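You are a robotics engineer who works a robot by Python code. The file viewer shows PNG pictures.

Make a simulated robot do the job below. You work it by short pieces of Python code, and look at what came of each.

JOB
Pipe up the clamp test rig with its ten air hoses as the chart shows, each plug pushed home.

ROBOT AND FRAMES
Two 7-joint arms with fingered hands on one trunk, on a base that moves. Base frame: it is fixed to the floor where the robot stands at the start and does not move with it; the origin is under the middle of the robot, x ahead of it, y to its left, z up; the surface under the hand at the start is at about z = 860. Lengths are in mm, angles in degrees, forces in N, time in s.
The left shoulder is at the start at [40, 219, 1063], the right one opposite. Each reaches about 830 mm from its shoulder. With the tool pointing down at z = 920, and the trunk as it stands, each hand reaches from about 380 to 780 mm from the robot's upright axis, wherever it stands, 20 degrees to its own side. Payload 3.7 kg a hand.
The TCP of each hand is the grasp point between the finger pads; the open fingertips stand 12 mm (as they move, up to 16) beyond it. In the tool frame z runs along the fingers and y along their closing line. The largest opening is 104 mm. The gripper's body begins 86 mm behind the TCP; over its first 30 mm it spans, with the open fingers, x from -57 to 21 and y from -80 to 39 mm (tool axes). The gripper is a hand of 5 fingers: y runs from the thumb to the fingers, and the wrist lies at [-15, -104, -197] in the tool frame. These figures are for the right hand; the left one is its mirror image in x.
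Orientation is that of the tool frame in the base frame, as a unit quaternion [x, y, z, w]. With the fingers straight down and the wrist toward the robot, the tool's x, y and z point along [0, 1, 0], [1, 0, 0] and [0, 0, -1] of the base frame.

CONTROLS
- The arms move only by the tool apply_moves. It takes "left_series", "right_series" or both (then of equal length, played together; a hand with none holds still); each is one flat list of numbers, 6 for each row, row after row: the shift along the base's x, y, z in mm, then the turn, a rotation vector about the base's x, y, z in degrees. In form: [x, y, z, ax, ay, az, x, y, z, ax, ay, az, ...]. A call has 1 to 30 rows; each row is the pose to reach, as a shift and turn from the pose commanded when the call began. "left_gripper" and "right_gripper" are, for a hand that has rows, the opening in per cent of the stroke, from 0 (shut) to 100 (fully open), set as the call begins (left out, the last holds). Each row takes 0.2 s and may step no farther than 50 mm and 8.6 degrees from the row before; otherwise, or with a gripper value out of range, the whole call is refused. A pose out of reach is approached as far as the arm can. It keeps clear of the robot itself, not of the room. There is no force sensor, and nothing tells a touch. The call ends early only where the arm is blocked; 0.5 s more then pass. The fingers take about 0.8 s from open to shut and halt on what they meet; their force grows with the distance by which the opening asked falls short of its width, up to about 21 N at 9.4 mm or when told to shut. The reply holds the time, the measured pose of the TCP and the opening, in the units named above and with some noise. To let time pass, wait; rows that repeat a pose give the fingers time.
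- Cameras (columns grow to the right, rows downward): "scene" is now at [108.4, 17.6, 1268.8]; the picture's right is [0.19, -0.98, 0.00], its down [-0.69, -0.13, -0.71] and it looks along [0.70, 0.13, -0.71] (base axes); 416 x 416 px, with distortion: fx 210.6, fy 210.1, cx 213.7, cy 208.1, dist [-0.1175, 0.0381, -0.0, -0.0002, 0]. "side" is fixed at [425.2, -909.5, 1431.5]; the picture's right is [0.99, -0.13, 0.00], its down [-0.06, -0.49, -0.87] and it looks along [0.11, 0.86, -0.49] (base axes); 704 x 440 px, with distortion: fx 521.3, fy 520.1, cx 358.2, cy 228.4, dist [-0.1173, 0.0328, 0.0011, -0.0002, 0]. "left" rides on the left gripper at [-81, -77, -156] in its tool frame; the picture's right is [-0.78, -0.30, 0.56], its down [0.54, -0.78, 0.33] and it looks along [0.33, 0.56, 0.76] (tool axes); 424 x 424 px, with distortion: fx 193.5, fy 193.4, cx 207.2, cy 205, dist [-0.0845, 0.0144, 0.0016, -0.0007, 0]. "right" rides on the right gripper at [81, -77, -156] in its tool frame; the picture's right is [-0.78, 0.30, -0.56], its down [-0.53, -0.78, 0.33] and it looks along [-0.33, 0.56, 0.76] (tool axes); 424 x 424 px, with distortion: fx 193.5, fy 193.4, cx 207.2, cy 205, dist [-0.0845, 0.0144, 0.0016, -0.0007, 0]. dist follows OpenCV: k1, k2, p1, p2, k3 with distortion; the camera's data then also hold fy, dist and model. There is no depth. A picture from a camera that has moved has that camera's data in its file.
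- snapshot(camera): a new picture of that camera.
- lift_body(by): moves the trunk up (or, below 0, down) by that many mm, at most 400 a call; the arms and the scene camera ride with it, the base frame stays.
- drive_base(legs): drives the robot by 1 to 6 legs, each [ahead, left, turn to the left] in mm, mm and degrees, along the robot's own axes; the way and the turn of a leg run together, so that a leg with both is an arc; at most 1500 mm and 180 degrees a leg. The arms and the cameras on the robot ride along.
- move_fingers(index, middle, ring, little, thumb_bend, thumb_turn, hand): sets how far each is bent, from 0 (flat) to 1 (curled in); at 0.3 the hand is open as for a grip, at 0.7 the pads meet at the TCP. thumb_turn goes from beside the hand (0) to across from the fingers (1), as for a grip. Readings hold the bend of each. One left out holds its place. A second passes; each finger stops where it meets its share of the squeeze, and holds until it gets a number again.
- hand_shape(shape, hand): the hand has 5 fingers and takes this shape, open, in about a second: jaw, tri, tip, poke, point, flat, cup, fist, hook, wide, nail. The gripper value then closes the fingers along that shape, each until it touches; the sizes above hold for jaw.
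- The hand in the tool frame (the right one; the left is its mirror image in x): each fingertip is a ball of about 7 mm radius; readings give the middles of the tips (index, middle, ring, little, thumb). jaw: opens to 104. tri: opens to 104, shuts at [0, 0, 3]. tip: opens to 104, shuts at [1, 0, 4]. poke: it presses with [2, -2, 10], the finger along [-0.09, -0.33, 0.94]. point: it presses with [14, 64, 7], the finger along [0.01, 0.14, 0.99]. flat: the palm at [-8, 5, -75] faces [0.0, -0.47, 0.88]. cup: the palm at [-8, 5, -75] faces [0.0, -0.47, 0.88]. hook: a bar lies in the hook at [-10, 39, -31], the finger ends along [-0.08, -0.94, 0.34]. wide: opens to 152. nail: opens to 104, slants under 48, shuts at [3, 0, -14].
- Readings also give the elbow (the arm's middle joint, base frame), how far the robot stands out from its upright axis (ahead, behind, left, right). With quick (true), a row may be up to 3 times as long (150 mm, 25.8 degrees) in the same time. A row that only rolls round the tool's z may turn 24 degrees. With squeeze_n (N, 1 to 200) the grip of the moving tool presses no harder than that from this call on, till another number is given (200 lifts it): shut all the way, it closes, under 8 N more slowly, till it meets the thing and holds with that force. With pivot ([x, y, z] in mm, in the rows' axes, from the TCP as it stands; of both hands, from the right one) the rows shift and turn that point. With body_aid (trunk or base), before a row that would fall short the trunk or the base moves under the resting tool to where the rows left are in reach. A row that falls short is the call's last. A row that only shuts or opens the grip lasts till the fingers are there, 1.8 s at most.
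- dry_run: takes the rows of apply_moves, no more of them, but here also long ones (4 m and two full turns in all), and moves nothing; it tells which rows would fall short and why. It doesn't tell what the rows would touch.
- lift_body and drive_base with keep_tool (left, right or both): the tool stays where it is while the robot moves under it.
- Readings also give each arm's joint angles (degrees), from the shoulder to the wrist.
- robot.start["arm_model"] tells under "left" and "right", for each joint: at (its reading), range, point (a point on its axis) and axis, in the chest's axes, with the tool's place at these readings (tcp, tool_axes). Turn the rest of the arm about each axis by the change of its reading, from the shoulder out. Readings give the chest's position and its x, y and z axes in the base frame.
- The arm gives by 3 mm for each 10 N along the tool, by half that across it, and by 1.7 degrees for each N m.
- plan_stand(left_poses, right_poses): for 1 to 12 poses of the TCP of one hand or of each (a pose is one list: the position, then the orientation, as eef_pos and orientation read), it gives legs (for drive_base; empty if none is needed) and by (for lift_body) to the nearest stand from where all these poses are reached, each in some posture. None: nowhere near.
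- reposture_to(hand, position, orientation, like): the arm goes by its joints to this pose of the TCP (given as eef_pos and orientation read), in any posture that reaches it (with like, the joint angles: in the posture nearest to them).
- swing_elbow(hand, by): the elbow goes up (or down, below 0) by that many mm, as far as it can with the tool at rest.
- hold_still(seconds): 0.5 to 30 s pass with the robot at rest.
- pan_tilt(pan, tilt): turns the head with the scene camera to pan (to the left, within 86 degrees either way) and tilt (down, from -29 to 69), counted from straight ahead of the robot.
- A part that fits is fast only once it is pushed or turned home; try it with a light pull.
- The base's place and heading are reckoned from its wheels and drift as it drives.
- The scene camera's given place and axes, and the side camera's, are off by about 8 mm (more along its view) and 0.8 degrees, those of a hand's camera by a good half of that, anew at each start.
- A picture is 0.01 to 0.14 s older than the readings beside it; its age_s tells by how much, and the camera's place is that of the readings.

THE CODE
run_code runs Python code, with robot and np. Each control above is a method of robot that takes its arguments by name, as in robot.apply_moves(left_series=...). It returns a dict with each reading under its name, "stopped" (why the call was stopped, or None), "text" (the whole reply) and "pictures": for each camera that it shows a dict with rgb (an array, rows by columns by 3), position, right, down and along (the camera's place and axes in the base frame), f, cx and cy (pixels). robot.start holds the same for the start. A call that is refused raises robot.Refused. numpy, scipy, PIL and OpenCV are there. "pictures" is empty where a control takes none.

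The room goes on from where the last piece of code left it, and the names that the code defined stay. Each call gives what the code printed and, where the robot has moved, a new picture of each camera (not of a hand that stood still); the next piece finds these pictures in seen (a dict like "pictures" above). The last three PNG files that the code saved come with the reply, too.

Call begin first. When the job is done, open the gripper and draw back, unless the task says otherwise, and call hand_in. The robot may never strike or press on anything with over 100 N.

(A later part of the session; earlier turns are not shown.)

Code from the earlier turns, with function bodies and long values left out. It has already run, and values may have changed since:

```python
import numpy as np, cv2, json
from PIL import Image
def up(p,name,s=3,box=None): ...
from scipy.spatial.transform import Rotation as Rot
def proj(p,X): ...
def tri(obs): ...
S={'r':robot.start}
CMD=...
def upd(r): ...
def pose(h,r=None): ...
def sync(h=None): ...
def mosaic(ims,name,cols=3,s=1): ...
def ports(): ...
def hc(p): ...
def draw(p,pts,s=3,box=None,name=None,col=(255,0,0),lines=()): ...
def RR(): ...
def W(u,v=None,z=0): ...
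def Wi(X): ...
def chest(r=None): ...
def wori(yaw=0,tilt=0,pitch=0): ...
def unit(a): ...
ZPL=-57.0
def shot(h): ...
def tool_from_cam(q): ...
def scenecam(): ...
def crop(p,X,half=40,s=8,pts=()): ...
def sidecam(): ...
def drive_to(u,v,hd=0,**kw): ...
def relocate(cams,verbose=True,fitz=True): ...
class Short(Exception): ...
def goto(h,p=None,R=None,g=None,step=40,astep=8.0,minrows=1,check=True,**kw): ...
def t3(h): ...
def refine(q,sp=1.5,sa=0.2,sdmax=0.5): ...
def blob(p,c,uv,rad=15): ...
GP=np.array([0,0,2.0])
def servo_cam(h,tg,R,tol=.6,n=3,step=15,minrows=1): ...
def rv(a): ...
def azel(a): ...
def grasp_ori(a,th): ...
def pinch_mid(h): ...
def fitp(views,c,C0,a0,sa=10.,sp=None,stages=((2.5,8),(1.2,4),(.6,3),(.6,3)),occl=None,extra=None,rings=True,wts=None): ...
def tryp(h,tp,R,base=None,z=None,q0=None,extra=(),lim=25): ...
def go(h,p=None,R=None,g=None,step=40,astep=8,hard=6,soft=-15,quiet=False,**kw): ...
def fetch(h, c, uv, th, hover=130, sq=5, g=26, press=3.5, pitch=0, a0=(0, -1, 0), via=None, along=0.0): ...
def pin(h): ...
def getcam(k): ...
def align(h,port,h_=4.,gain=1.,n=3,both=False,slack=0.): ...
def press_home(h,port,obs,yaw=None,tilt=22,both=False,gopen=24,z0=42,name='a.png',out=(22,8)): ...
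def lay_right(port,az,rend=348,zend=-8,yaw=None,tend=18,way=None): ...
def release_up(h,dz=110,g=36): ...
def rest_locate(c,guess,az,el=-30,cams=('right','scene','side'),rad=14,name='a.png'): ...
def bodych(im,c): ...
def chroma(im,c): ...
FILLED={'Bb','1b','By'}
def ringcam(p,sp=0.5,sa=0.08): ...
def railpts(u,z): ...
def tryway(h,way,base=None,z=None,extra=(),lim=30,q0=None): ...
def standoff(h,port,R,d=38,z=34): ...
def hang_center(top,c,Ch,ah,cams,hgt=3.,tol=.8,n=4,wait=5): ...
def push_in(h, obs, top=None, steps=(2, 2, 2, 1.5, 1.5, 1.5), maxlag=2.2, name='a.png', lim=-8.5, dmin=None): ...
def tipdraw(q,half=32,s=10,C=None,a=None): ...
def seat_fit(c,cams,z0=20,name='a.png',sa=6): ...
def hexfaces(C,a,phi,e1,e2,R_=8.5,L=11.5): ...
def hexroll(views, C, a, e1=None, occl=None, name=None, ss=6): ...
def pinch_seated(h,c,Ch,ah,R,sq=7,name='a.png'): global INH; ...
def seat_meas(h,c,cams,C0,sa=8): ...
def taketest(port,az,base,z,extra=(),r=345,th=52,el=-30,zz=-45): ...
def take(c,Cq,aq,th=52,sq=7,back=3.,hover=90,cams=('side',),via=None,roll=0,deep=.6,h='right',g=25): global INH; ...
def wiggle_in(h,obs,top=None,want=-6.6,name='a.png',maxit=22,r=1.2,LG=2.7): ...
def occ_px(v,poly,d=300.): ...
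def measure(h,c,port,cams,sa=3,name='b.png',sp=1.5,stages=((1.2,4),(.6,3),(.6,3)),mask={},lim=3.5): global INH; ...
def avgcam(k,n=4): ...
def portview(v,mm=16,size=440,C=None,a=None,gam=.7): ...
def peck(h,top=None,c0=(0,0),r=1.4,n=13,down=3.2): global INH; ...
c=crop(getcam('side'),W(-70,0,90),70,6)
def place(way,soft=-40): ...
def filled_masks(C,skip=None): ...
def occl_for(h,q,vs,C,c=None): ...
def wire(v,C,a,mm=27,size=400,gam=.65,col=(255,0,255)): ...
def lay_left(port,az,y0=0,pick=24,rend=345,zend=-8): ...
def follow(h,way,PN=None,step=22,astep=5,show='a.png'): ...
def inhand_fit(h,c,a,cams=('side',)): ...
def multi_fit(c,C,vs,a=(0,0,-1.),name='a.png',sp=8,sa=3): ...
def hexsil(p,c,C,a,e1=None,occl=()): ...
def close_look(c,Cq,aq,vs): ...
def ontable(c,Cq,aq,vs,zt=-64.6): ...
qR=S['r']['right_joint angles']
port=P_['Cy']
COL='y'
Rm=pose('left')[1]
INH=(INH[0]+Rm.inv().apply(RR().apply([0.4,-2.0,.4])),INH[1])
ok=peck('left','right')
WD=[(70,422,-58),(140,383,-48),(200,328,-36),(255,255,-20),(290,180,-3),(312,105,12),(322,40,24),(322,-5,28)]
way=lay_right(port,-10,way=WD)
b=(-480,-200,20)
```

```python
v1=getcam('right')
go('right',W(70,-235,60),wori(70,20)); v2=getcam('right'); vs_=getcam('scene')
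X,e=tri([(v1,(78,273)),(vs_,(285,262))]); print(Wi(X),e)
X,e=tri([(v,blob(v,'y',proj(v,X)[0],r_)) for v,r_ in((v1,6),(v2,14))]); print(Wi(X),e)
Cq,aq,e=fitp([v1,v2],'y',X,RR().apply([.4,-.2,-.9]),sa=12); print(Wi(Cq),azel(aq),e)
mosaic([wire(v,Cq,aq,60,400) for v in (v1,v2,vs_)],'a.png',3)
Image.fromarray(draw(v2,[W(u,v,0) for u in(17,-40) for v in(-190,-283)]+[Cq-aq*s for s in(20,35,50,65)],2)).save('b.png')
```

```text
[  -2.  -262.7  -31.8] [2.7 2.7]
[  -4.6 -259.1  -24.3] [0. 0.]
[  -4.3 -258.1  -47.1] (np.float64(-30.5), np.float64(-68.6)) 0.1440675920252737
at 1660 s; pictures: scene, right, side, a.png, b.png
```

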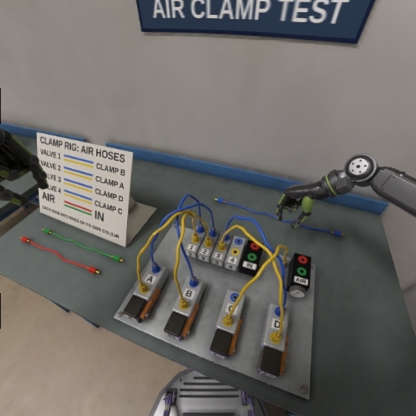

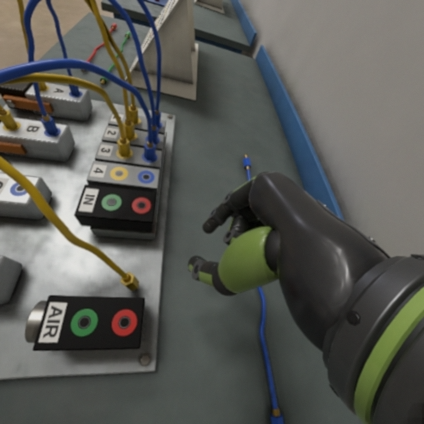

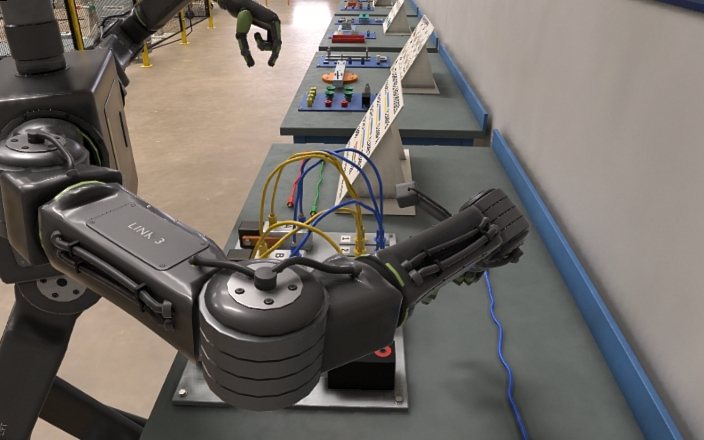

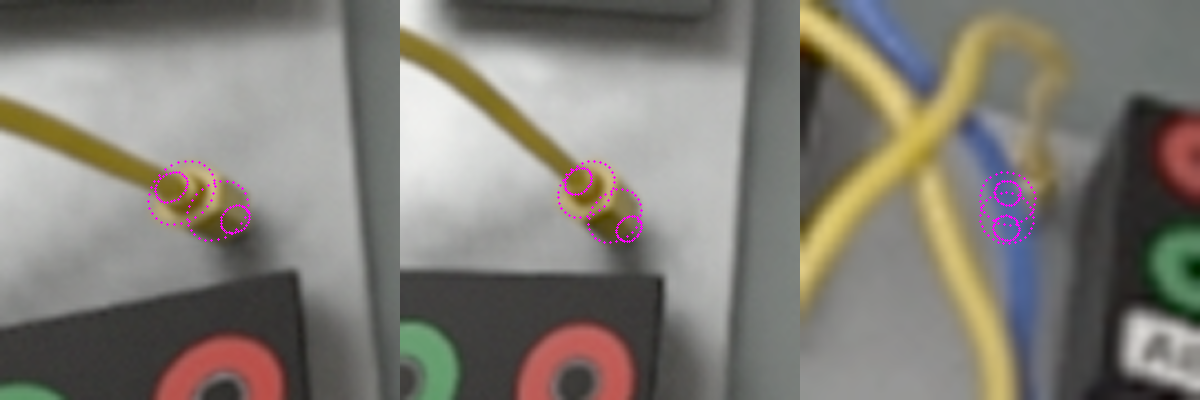

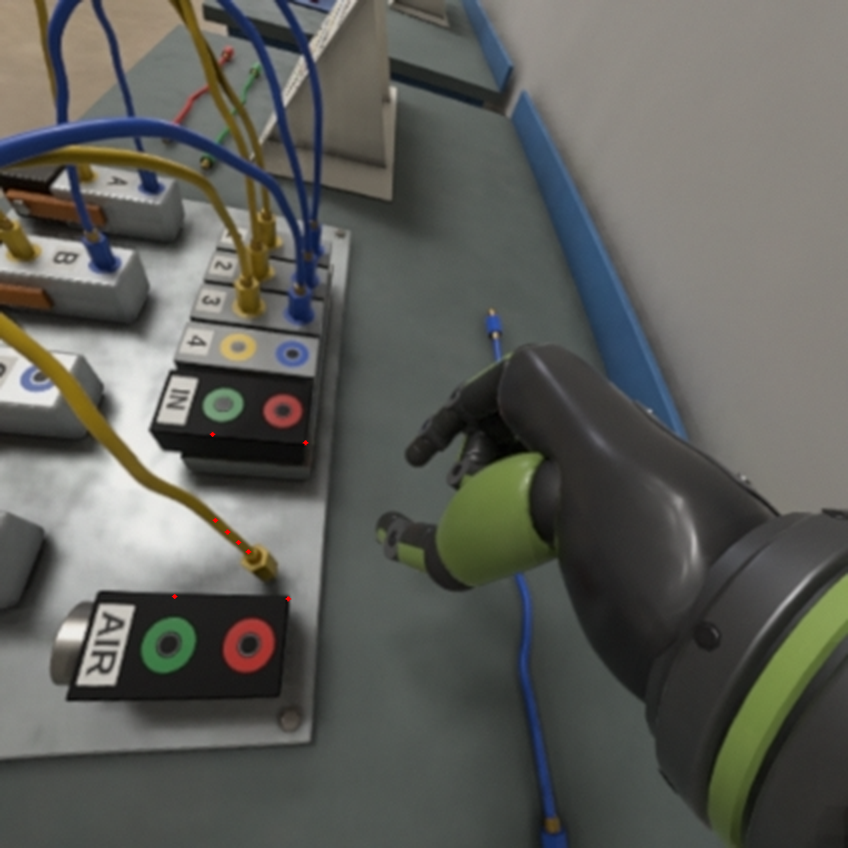

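```python
go('right',W(60,-200,30),wori(65,45)); v3=getcam('right'); vs_=getcam('scene')
X=W(-2,-261,-32)
Cq,aq,e=fitp([v1,v2,v3,vs_],'y',X,RR().apply([.35,-.18,-.92]),sa=8,sp=np.array([6,6,6.])); print(Wi(Cq),azel(aq),e,'tip',Wi(Cq+24*aq))
mosaic([wire(v,Cq,aq,40,330) for v in (v1,v2,v3,vs_)],'a.png',4)
R=Rot.from_rotvec(-aq*np.radians(-20))*grasp_ori(aq,60); tp=Cq-26*aq-R.apply([1,0,3.7])
print(tryp('right',tp,R,q0=S['r']['right_joint angles'],lim=40))
for n,x in(('thumb',[0,-17,3]),('ip',[0,-28,-22]),('index',[0,17,3]),('ring',[-28,8,-30]),('little',[-45,8,-32]),('littlePIP',[-48,32,-38]),('cam',[81,-77,-156])): print(n,Wi(tp+R.apply(x)))
```

```text
[  -3.1 -260.2  -31.1] (np.float64(-32.0), np.float64(-74.3)) 0.18927153571387162 tip [   2.4 -263.7  -54.2]
blk:thumb24 j4=123
thumb [ -21.6 -268.    -7.3]
ip [ -27.8 -281.4   15.8]
index [   4.8 -246.8   -4.1]
ring [  18.4 -281.7   19.5]
little [  29.1 -294.8   16.9]
littlePIP [  50.2 -283.6   24.2]
cam [-103.7 -287.   161.1]
at 1661 s; pictures: scene, right, side, a.png
```

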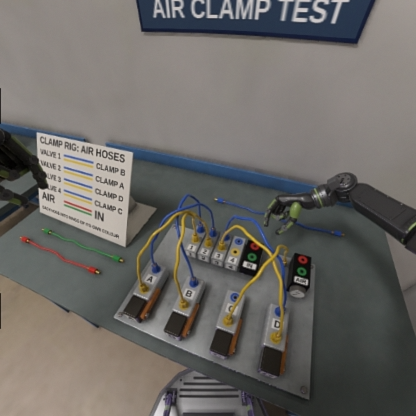

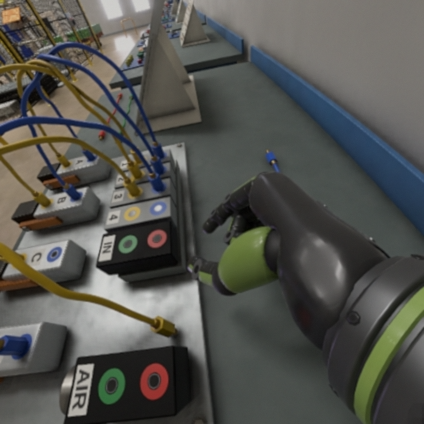

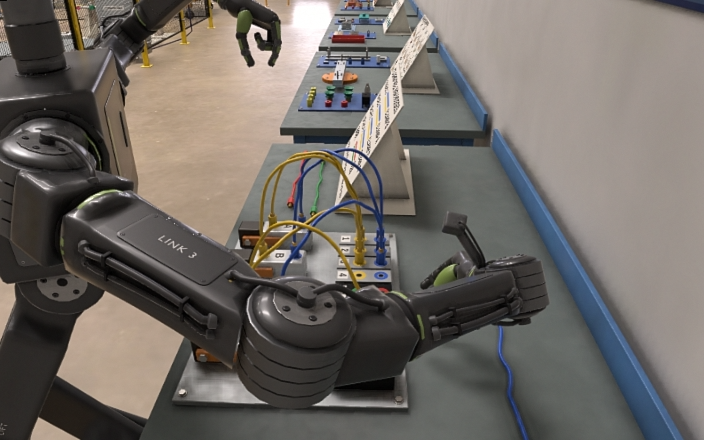

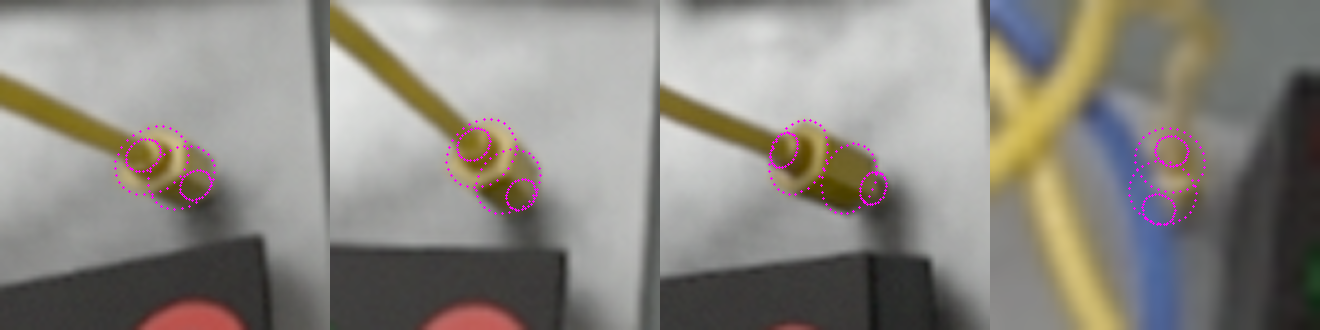

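```python
def take_hose(c,Cq,aq,views,th=60,roll=0,back=26,g=20,sq=8,lift=60):
    global INH
    h='right'; O=lambda a:Rot.from_rotvec(-a*np.radians(roll))*grasp_ori(a,th); R=O(aq); G=np.array([1.2,0,4.]); Ph=Cq-back*aq
    side=R.apply([-np.sin(np.radians(th)),0,-np.cos(np.radians(th))])
    go(h,Ph+side*30+[0,0,50]-R.apply(G),R,g=g,soft=-30); go(h,Ph+side*20+[0,0,14]-R.apply(G),R,step=20,soft=-30)
    q=getcam(h); t,Rm=tool_from_cam(q); S['off'][h]=np.clip(CMD[h][0]-t,-4,4)
    C1,a1,e=fitp([q]+list(views),c,Cq,aq,sa=2,sp=np.array([2,2,.7])); print('refit',rv(C1-Cq),azel(a1),round(e,3),q.get('fit',[0])[0]); ims=[wire(q,C1,a1,size=300)]
    if np.linalg.norm(C1-Cq)>5: mosaic(ims,'a.png'); raise Short('plug moved')
    tg=C1-back*a1-R.apply(G); q,e=servo_cam(h,tg,R,tol=.6,n=4,step=10); t,Rm=tool_from_cam(q)
    vd_=unit(C1-q['position']); C2,a2,e=fitp([q],c,C1,a1,sa=.5,sp=np.array([1.,1.,1.]),stages=((1.2,4),(.6,3)),occl=occl_for(h,q,[q],C1),extra=lambda C,a:np.r_[(C-C1)@vd_/.05])
    d=C2-back*a2-Rm.apply(G)-t; print('resid (tool)',Rm.inv().apply(d))
    if .7<np.linalg.norm(d)<3.5: goto(h,CMD[h][0]+d*.8); q=getcam(h); t,Rm=tool_from_cam(q)
    ims.append(tipdraw(q,30,5,C2-8*a2,a2))
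    goto(h,g=0,minrows=5,squeeze_n=sq); print(t3(h))
    INH=(Rm.inv().apply(C2-t),Rm.inv().apply(a2)); INH[0][1]+=pinch_mid(h)[1]-(INH[0]-back*INH[1])[1]
    goto(h,CMD[h][0]+[0,0,lift],step=10); print(t3(h)); q=getcam(h); t,Rm=tool_from_cam(q); C=t+Rm.apply(INH[0]); a=Rm.apply(INH[1])
    ims+=[tipdraw(q,30,5,C-8*a,a),wire(getcam('scene'),C,a,45,300)]; mosaic(ims,'a.png',4); print('INH',INH)
take_hose('y',Cq,aq,[v1,v2,v3,vs_],roll=-20)
```

```text
refit [0.  0.1 0.8] (np.float64(-29.6), np.float64(-74.0)) 0.19 3
resid (tool) [ 0.4 -0.4  0.2]
op 0.1 i [0.7 6.2 4.7] m [ -8.   -4.  -54.1] t [ 0.2 -9.8  4.3]
op 0.1 i [0.7 6.2 4.7] m [ -7.6  -2.4 -59.4] t [ 0.2 -9.8  4.3]
INH (array([-11.4,  -1.5,  26.7]), array([-0.5,  0. ,  0.9]))
at 1669 s; pictures: scene, right, side, a.png
```

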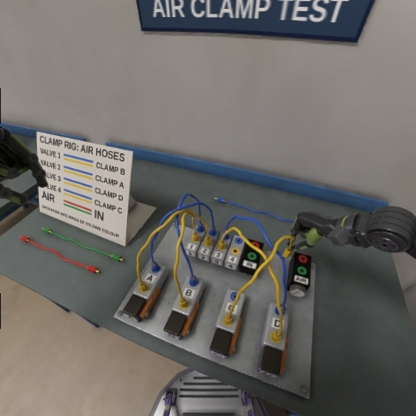

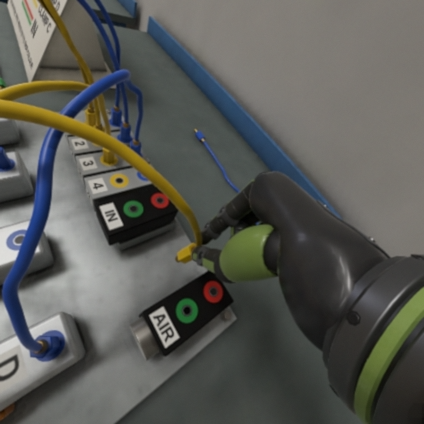

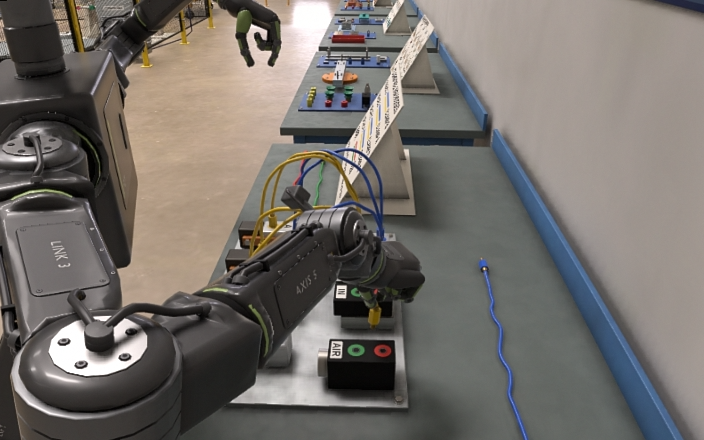

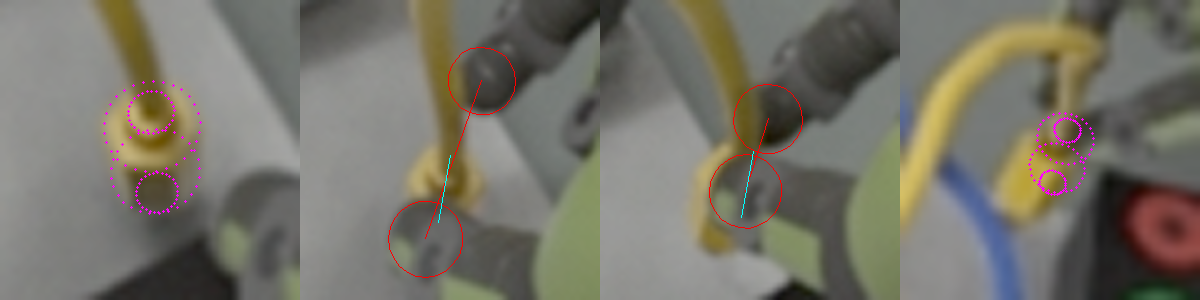

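```python
upd(robot.hold_still(seconds=1)); print(t3('right'))
q=getcam('right'); vd=getcam('side'); vs_=getcam('scene'); t,Rm=tool_from_cam(q); m=t+Rm.apply(pinch_mid('right'))
X,e=tri([(q,blob(q,'y',(186,254),6)),(vd,blob(vd,'y',(375,317),6))]); print(Wi(X),e,'pinch',Wi(m),'dist',np.linalg.norm(X-m))
C,a,e=fitp([q,vd,vs_],'y',X,unit(X-m),sa=12,occl=occl_for('right',q,[q,vd,vs_],X)); print(Wi(C),azel(a),e,'tool',Rm.inv().apply(C-t),Rm.inv().apply(a))
mosaic([wire(v,C,a,45,400) for v in (q,vd,vs_)],'a.png',3)
```

```text
op 0.1 i [0.7 6.2 4.7] m [ -7.6  -2.4 -59.4] t [ 0.2 -9.8  4.3]
[ -12.9 -255.2   19.7] [2.7 2.7] pinch [ -11.1 -259.    53.9] dist 34.42944101246442
[ -10.6 -256.7   24.3] (np.float64(115.6), np.float64(-85.5)) 0.1381171031752636 tool [-5.9 -2.8 33.4] [-0.2 -0.1  1. ]
at 1674 s; pictures: scene, side, a.png
```

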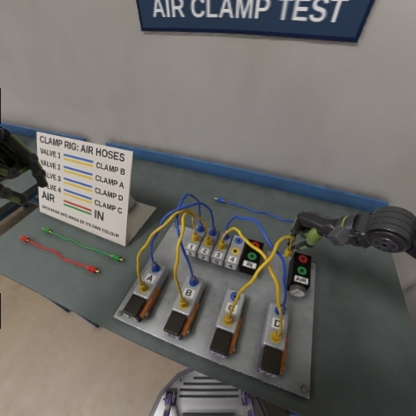

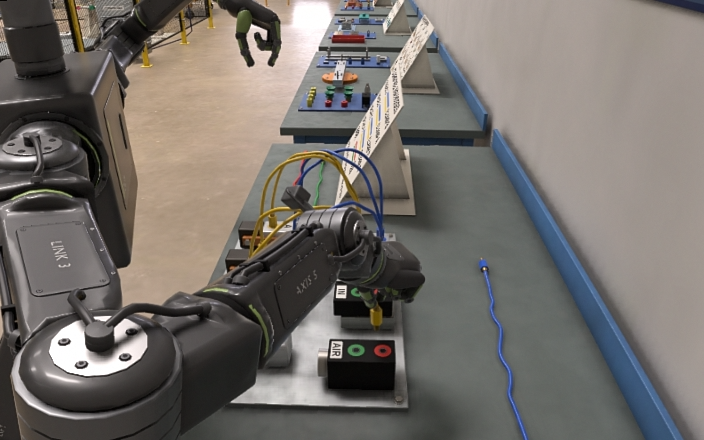

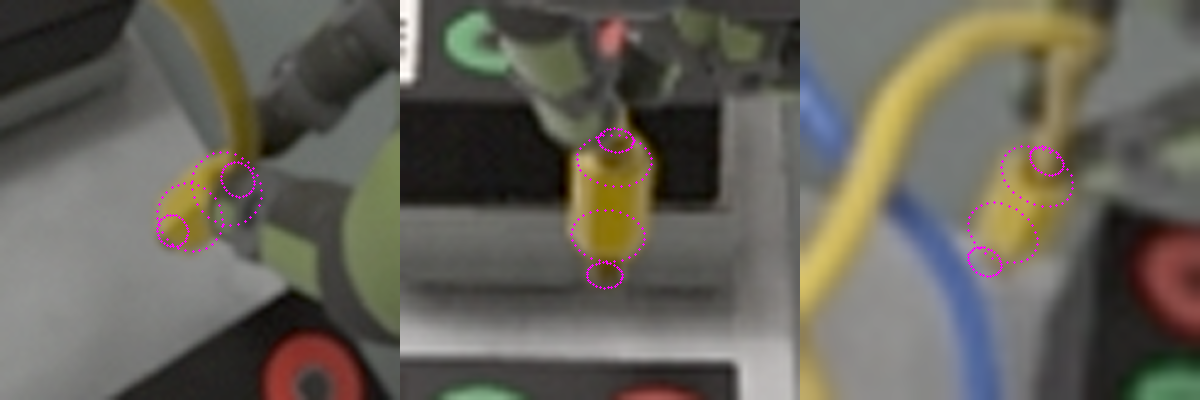

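```python
P_=ports()
for b in[(-560,-200,10),(-600,-200,15),(-580,-170,5)]:
    a=RR().apply([np.cos(np.radians(-55))*.88,np.sin(np.radians(-55))*.88,-.47]); R=Rot.from_rotvec(-a*np.radians(20))*grasp_ori(a,52)
    print(b,'take',tryp('right',W(-22,-435,-48),R,base=b,z=1190,lim=40),'| 4y',tryp('right',P_['4y']+[0,0,19],wori(42,38),base=b,z=1190,lim=30),'| 4b',tryp('right',P_['4b']+[0,0,19],wori(52,38),base=b,z=1190,lim=30))
go('right',W(-15,-300,85),wori(38,8),step=15)
drive_to(-570,-200,10,keep_tool='right'); upd(robot.lift_body(by=1190-chest()[0][2],keep_tool='right')); sync()
relocate([scenecam(),hc(shot('right')),sidecam()])
for p_,t_ in[((-30,-360,70),0),((-35,-395,25),-12),((-36,-410,-15),-22)]:
    go('right',W(*p_),wori(36,t_),step=14,astep=4,soft=-30)
print(t3('right'))
```

```text
(-560, -200, 10) take blk:palmA31 table:knuck34 j4=105 | 4y blk:knuck22 Db3b:knuck27 j4=83 | 4b clear j4=60
(-600, -200, 15) take blk:palmA31 table:knuck34 j4=100 | 4y blk:knuck22 Db3b:knuck27 j4=77 | 4b clear j4=50
(-580, -170, 5) take blk:palmA31 table:knuck34 j4=95 | 4y blk:knuck22 Db3b:knuck27 j4=72 | 4b clear j4=43
base [-569.  -198.2    9.6]
relocate [3, 4, 2] [-0.8  1.2 -0.1  0.2] 1.7
relocate [3, 4, 2] [-0. -0. -0.  0.] 1.9
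op 0.1 i [0.5 7.  5.2] m [ -7.6  -2.4 -59.4] t [-0.1 -9.4  2.8]
at 1689 s; pictures: scene, right, left, side
```

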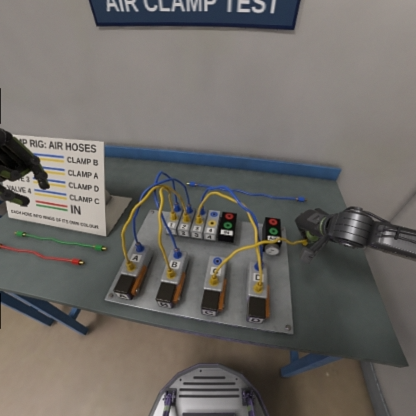

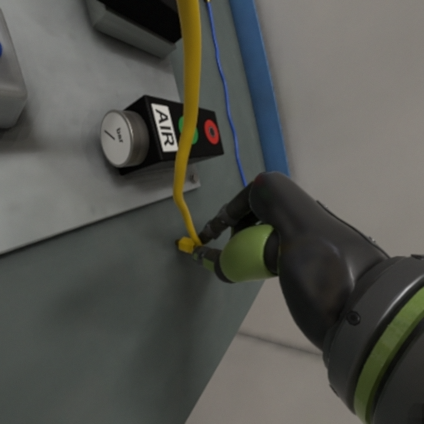

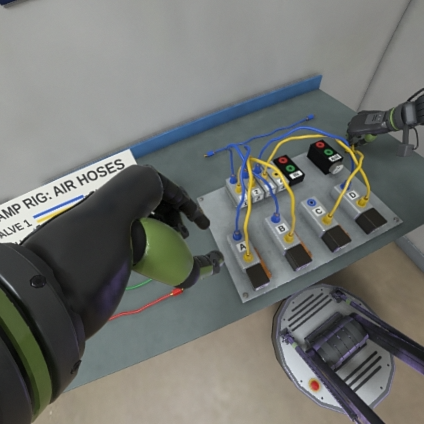

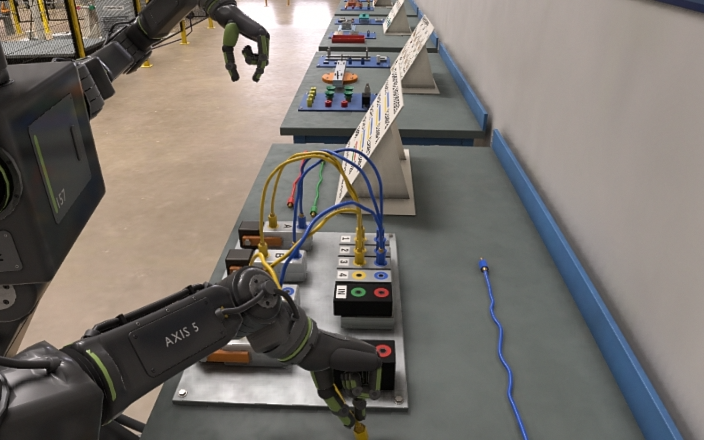

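```python
import inspect
sc=scenecam(); sd=sidecam(); r_=hc(shot('right'))
X=W(-28,-425,-45)
mosaic([crop(sc,X,40,6),crop(sd,X,50,5),crop(r_,X,70,3)],'a.png',3)
up(sc['rgb'],'b.png',2); up(sd['rgb'],'c.png',2)
print(Wi(pose('right')[0]), t3('right'))
```

```text
[ -35.2 -408.5  -14.7] op 0.1 i [0.5 7.  5.2] m [ -7.6  -2.4 -59.4] t [-0.1 -9.4  2.8]
at 1689 s; pictures: a.png, b.png, c.png
```

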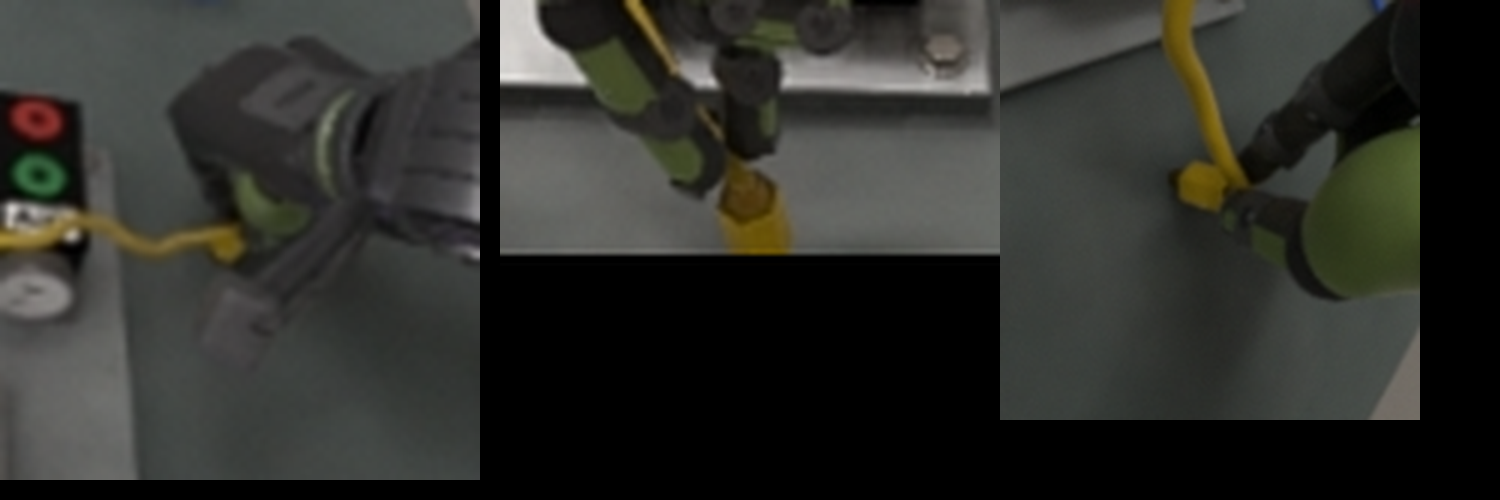

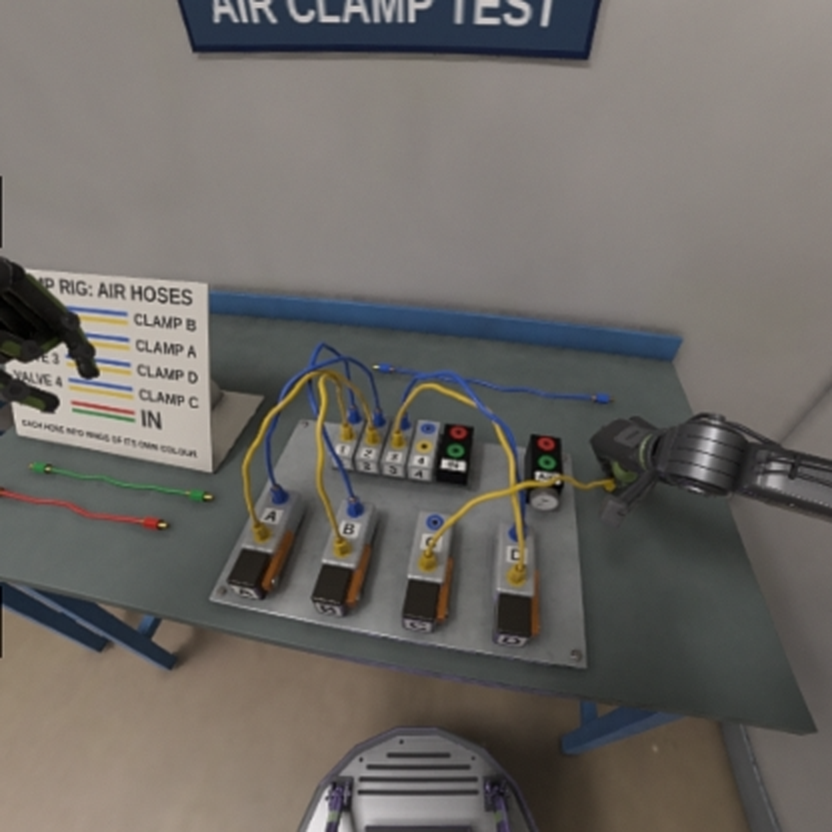

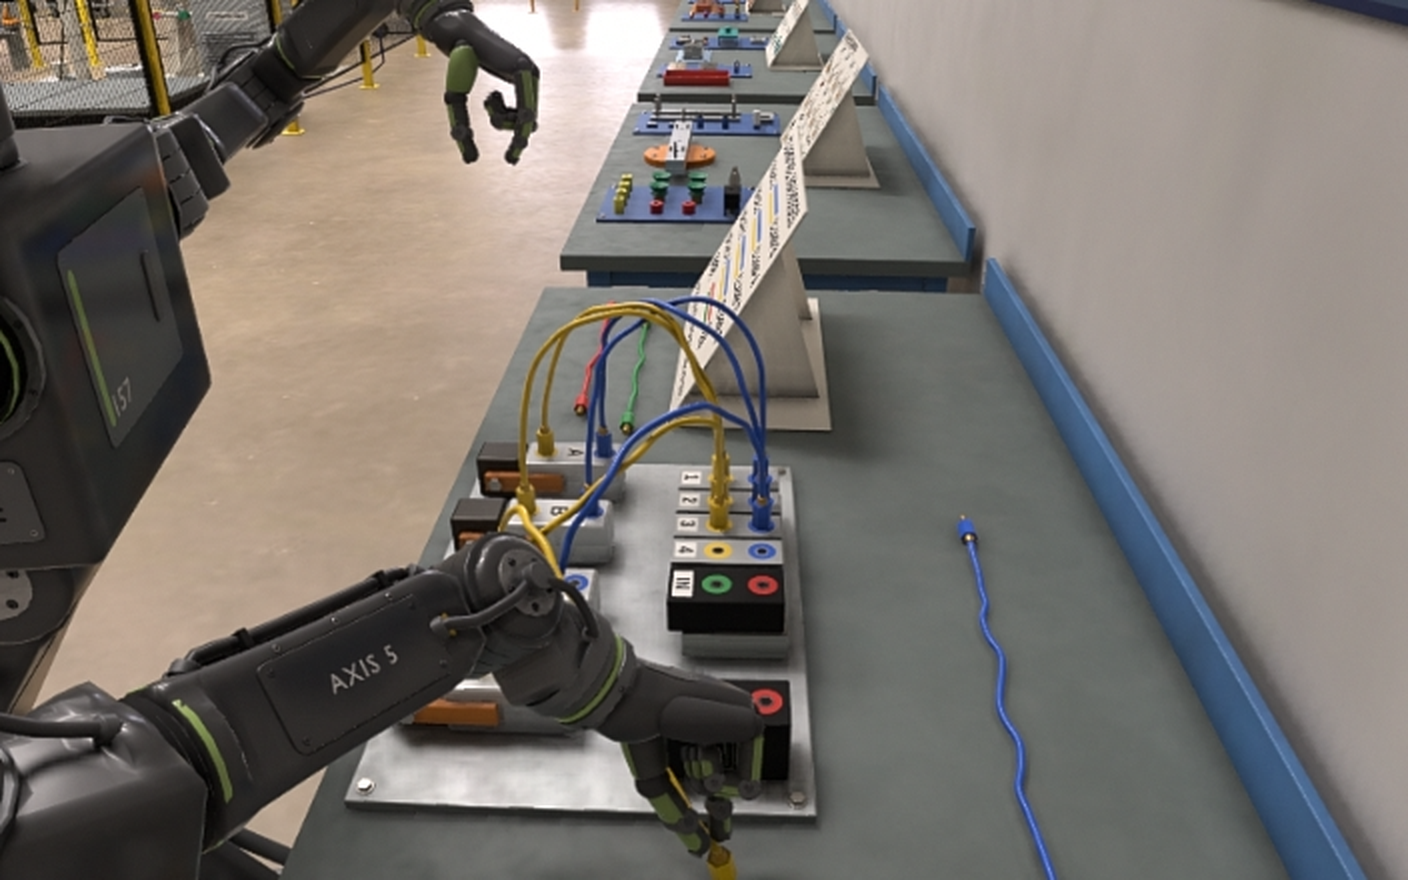

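```python
goto('right',CMD['right'][0]+[0,0,-5],minrows=2)
ims=[crop(hc(shot('right')),X,70,3)]
goto('right',g=36,minrows=5)
ims.append(crop(hc(shot('right')),X,70,3))
goto('right',CMD['right'][0]+[0,0,100],step=20)
upd(robot.hold_still(seconds=1.5))
sc=scenecam(); sd=sidecam(); r_=hc(shot('right'))
ims+=[crop(r_,X,70,3),crop(sc,X,35,6)]
mosaic(ims,'a.png',4)
up(sd['rgb'],'c.png',2)
```

```text
at 1694 s; pictures: scene, right, side, a.png, c.png
```

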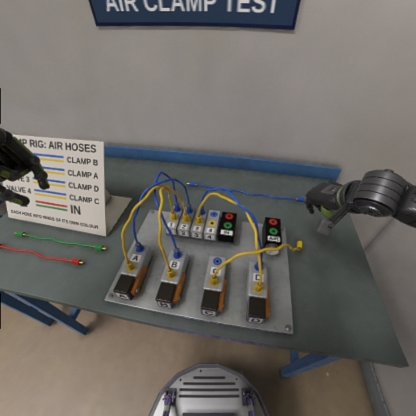

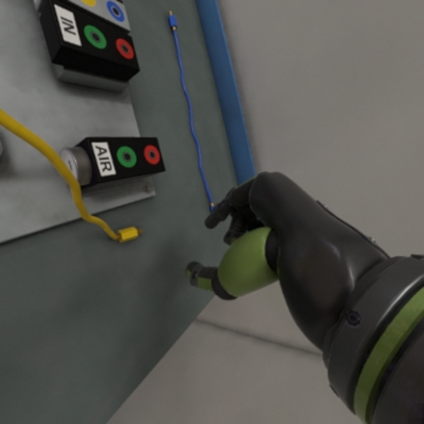

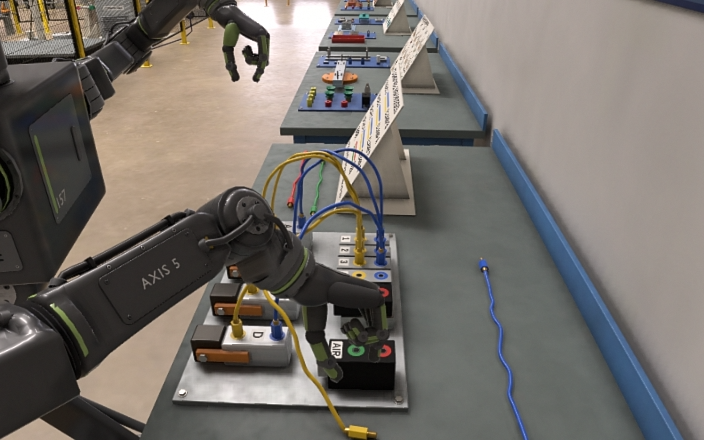

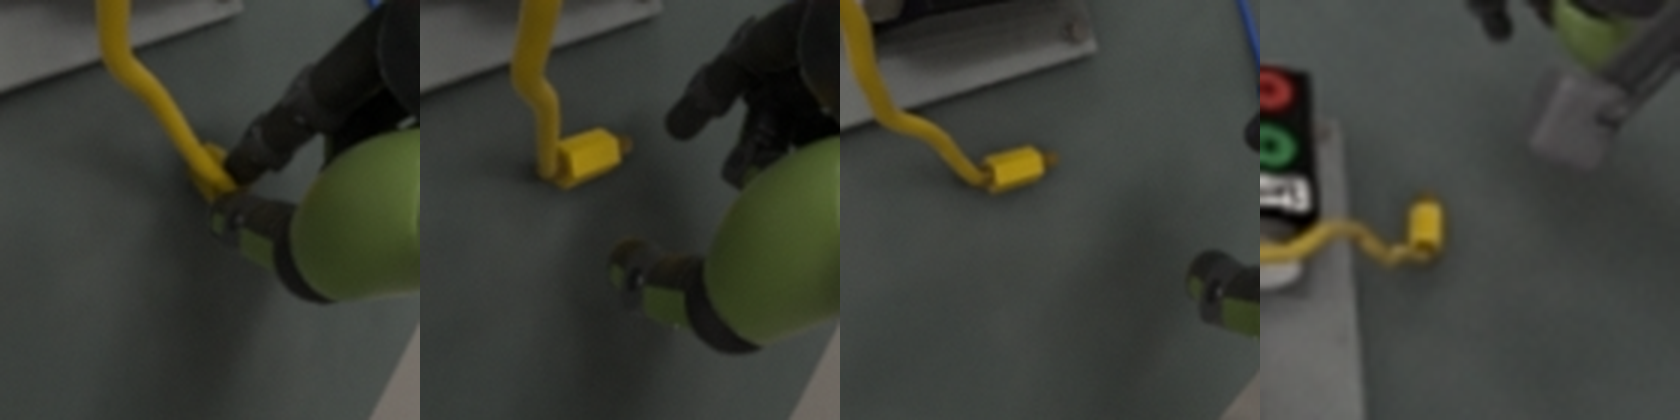

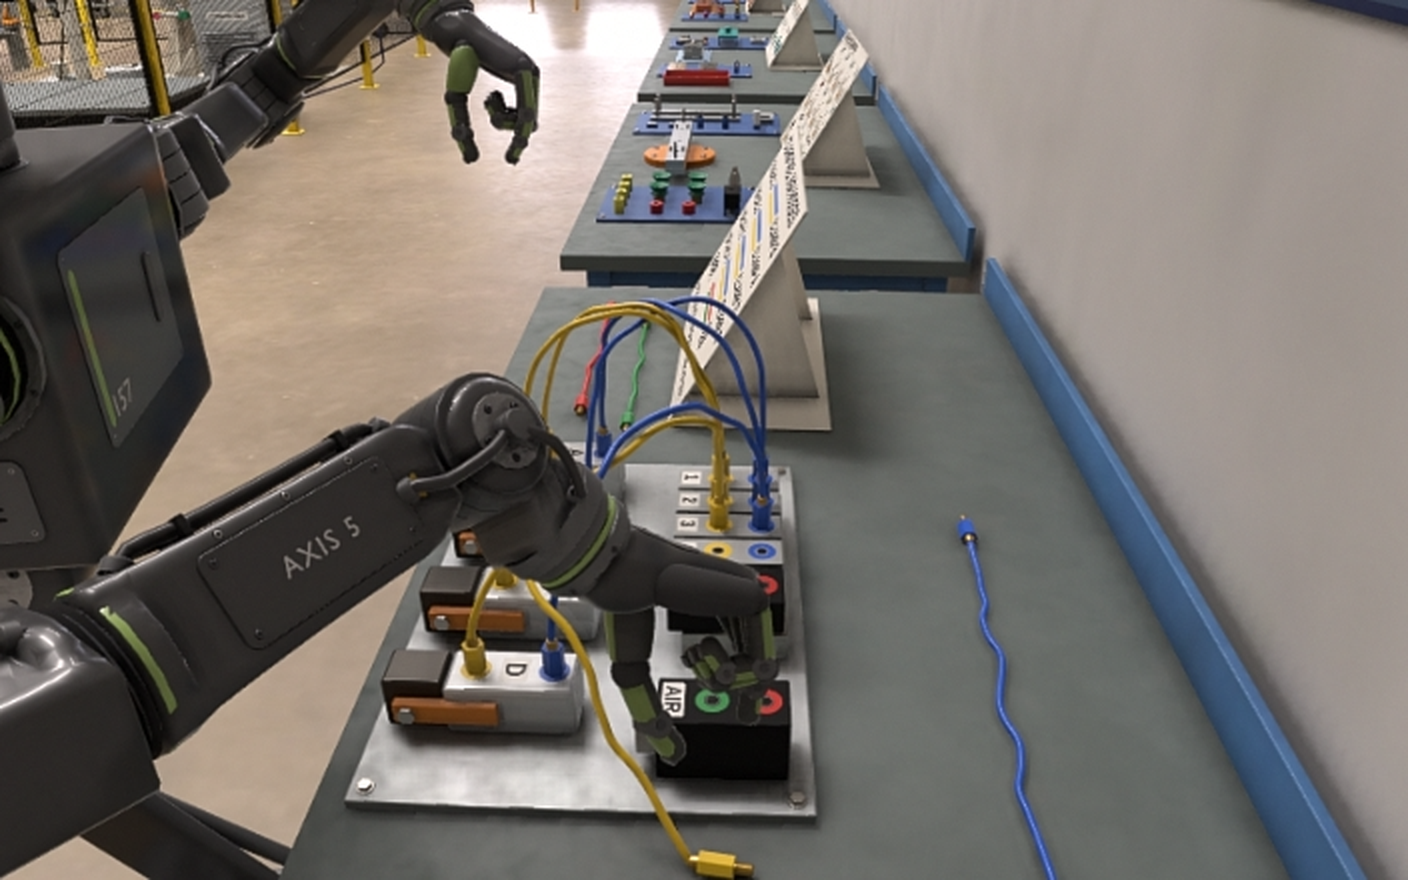

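```python
upd(robot.hold_still(seconds=3))
COL='yellow' if 'yellow' in str(COL) or True else COL
print(repr(COL))
```

```text
'yellow'
at 1697 s; pictures: scene, side
```

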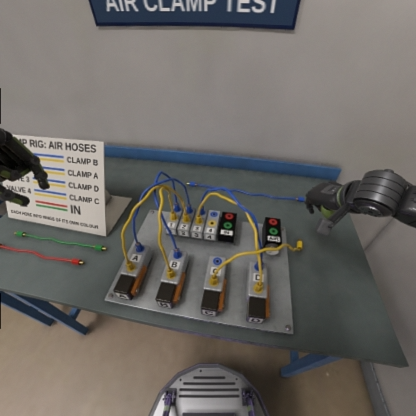

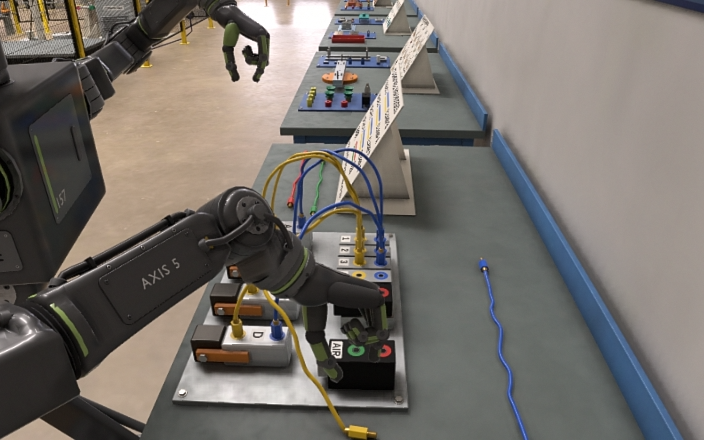

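```python
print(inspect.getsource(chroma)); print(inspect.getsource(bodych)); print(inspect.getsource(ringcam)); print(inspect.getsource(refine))
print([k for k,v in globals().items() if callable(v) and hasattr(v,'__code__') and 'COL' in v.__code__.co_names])
print(c, Wi(port))
```

```text
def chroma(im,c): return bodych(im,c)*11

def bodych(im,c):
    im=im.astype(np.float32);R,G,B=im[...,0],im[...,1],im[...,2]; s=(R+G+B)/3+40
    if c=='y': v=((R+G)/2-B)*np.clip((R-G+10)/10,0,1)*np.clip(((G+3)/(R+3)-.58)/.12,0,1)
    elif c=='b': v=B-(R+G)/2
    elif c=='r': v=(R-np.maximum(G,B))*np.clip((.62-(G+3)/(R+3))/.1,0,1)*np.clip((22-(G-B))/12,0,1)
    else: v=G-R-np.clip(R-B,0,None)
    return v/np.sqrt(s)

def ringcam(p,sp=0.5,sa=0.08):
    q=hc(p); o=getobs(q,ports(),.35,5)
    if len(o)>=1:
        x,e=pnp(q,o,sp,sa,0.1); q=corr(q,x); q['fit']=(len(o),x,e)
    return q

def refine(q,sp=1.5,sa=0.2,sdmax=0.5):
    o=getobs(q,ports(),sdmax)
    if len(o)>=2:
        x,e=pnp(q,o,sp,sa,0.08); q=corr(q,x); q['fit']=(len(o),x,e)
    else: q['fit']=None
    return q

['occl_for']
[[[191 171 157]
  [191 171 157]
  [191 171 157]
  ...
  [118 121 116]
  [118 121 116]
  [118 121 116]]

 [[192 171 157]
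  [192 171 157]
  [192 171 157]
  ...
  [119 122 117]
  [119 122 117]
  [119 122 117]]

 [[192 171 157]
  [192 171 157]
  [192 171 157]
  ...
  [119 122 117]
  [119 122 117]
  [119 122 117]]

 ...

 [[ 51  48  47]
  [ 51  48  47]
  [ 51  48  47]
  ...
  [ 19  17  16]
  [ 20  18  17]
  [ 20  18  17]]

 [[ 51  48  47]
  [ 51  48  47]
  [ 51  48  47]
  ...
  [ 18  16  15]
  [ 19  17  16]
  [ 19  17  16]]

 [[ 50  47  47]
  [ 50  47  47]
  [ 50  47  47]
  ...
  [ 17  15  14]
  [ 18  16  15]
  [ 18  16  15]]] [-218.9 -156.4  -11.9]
at 1697 s; pictures: none, as the robot has not moved
```

```python
COL='y'; P_=ports(); port=P_['4y']
Cq,aq,vs=rest_locate('y',W(-25,-410,-57),-10,-3,rad=12)
Cq,aq=ontable('y',Cq,aq,vs,zt=-61.)
for th in (52,45,35,25):
    R=grasp_ori(aq,th); print(th,tryp('right',Cq-R.apply(GP),R,lim=40))
```

```text
rest [ -31.4 -401.6  -59.1] (np.float64(-9.7), np.float64(-0.8)) [1.7 1.4 3. ] 0.152
on table [ -31.6 -401.6  -59. ] (np.float64(-10.5), np.float64(2.4)) 0.158
52 table:cam11 blk:knuck19 j4=115
45 blk:palmA17 table:thumb23 j4=114
35 blk:palmA17 table:thumb28 j4=111
25 blk:palmA21 table:thumb33 j4=106
at 1697 s; pictures: a.png
```

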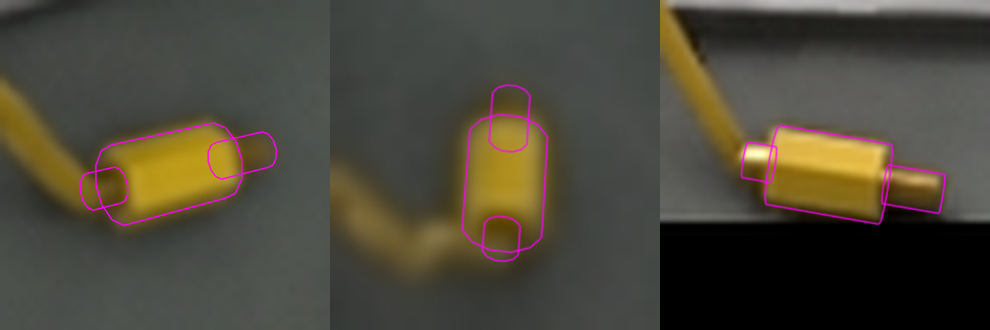

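```python
PNr=np.array([2.2,0,-14.3])
for th in (8,14,20):
    R=wori(79.5,th); print(th,tryp('right',Cq-R.apply(PNr),R,q0=S['r']['right_joint angles'],lim=40))
A=Wi(P_['Cy'])
tryway('right',[(-31,-402,-35,79.5,14),(-28,-415,-20,57,16),(-20,-438,-20,35,18)],q0=S['r']['right_joint angles'])
print(ZPL)
```

```text
8 table:knuck21 blk:palmA27 j4=72
14 table:knuck15 blk:palmA29 j4=65
20 table:knuck9 blk:palmA30 j4=57
(-31, -402, -35, 80, 14) blk:knuck26 [75, 53, -92, 68, 128, -66, -65]
(-28, -415, -20, 57, 16) clear [77, 62, -94, 79, 125, -51, -43]
(-20, -438, -20, 35, 18) clear [79, 69, -99, 87, 117, -37, -19]
-57.0
at 1697 s; pictures: none, as the robot has not moved
```

```python
upd(robot.hand_shape(shape='nail',hand='right')); sync()
C1,a1=fetch('right','y',(-31.5,-401.6),12,hover=90,press=4.2,g=24,a0=(np.cos(np.radians(-10.5)),np.sin(np.radians(-10.5)),0))
```

```text
plug [ -31.9 -401.3  -57. ] (np.float64(-5.5), np.float64(0.0)) [ 0.4  0.7 -0. ] 0.26
down [-1.1 -1.3  2.6] -2.8
op 11.9 i [  4.   11.8 -13.7] m [ -8.2  -4.3 -54.3] t [  2.2 -15.4 -16.7]
op 12.1 i [  3.2  12.2 -14.3] m [ -8.4  -3.6 -54.4] t [  3.2 -14.7 -14.5]
at 1706 s; pictures: scene, right, side, a.png
```

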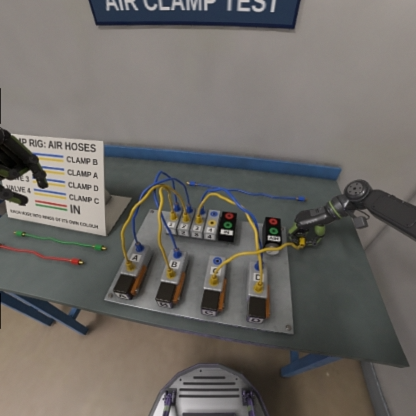

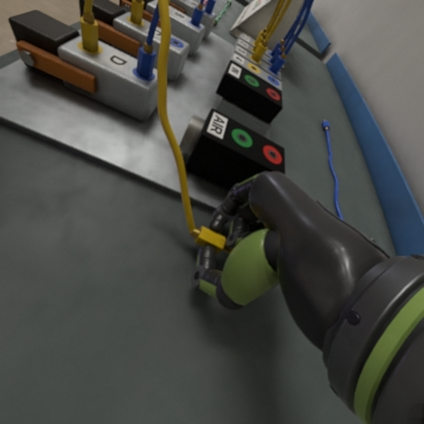

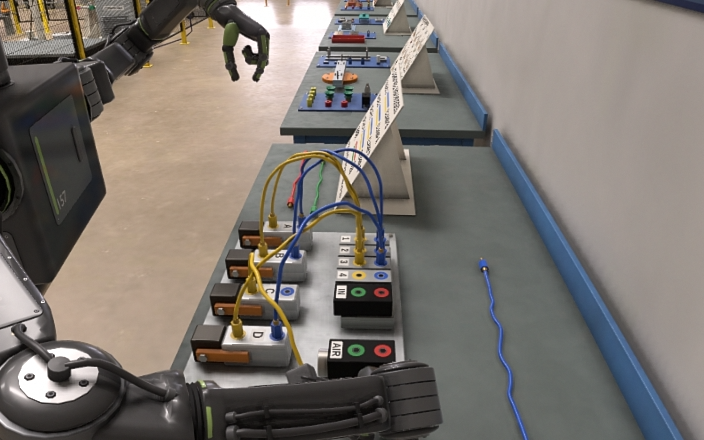

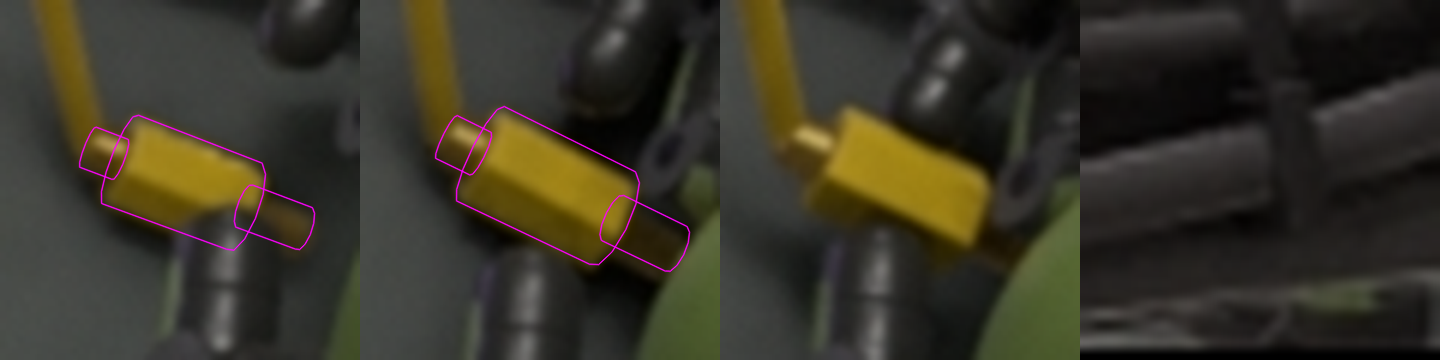

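```python
follow('right',[(-29,-412,-25,66,15),(-25,-425,-20,48,20),(-20,-436,-20,33,28)],step=12,astep=3)
print(tryp('right',W(-20,-436,-36)-wori(33,32).apply(PNr),wori(33,32),q0=S['r']['right_joint angles'],lim=40))
up(sidecam()['rgb'],'c.png',2)
```

```text
27.1 27.1 27.1 
table:knuck20 j4=76
at 1711 s; pictures: scene, right, side, a.png, c.png
```

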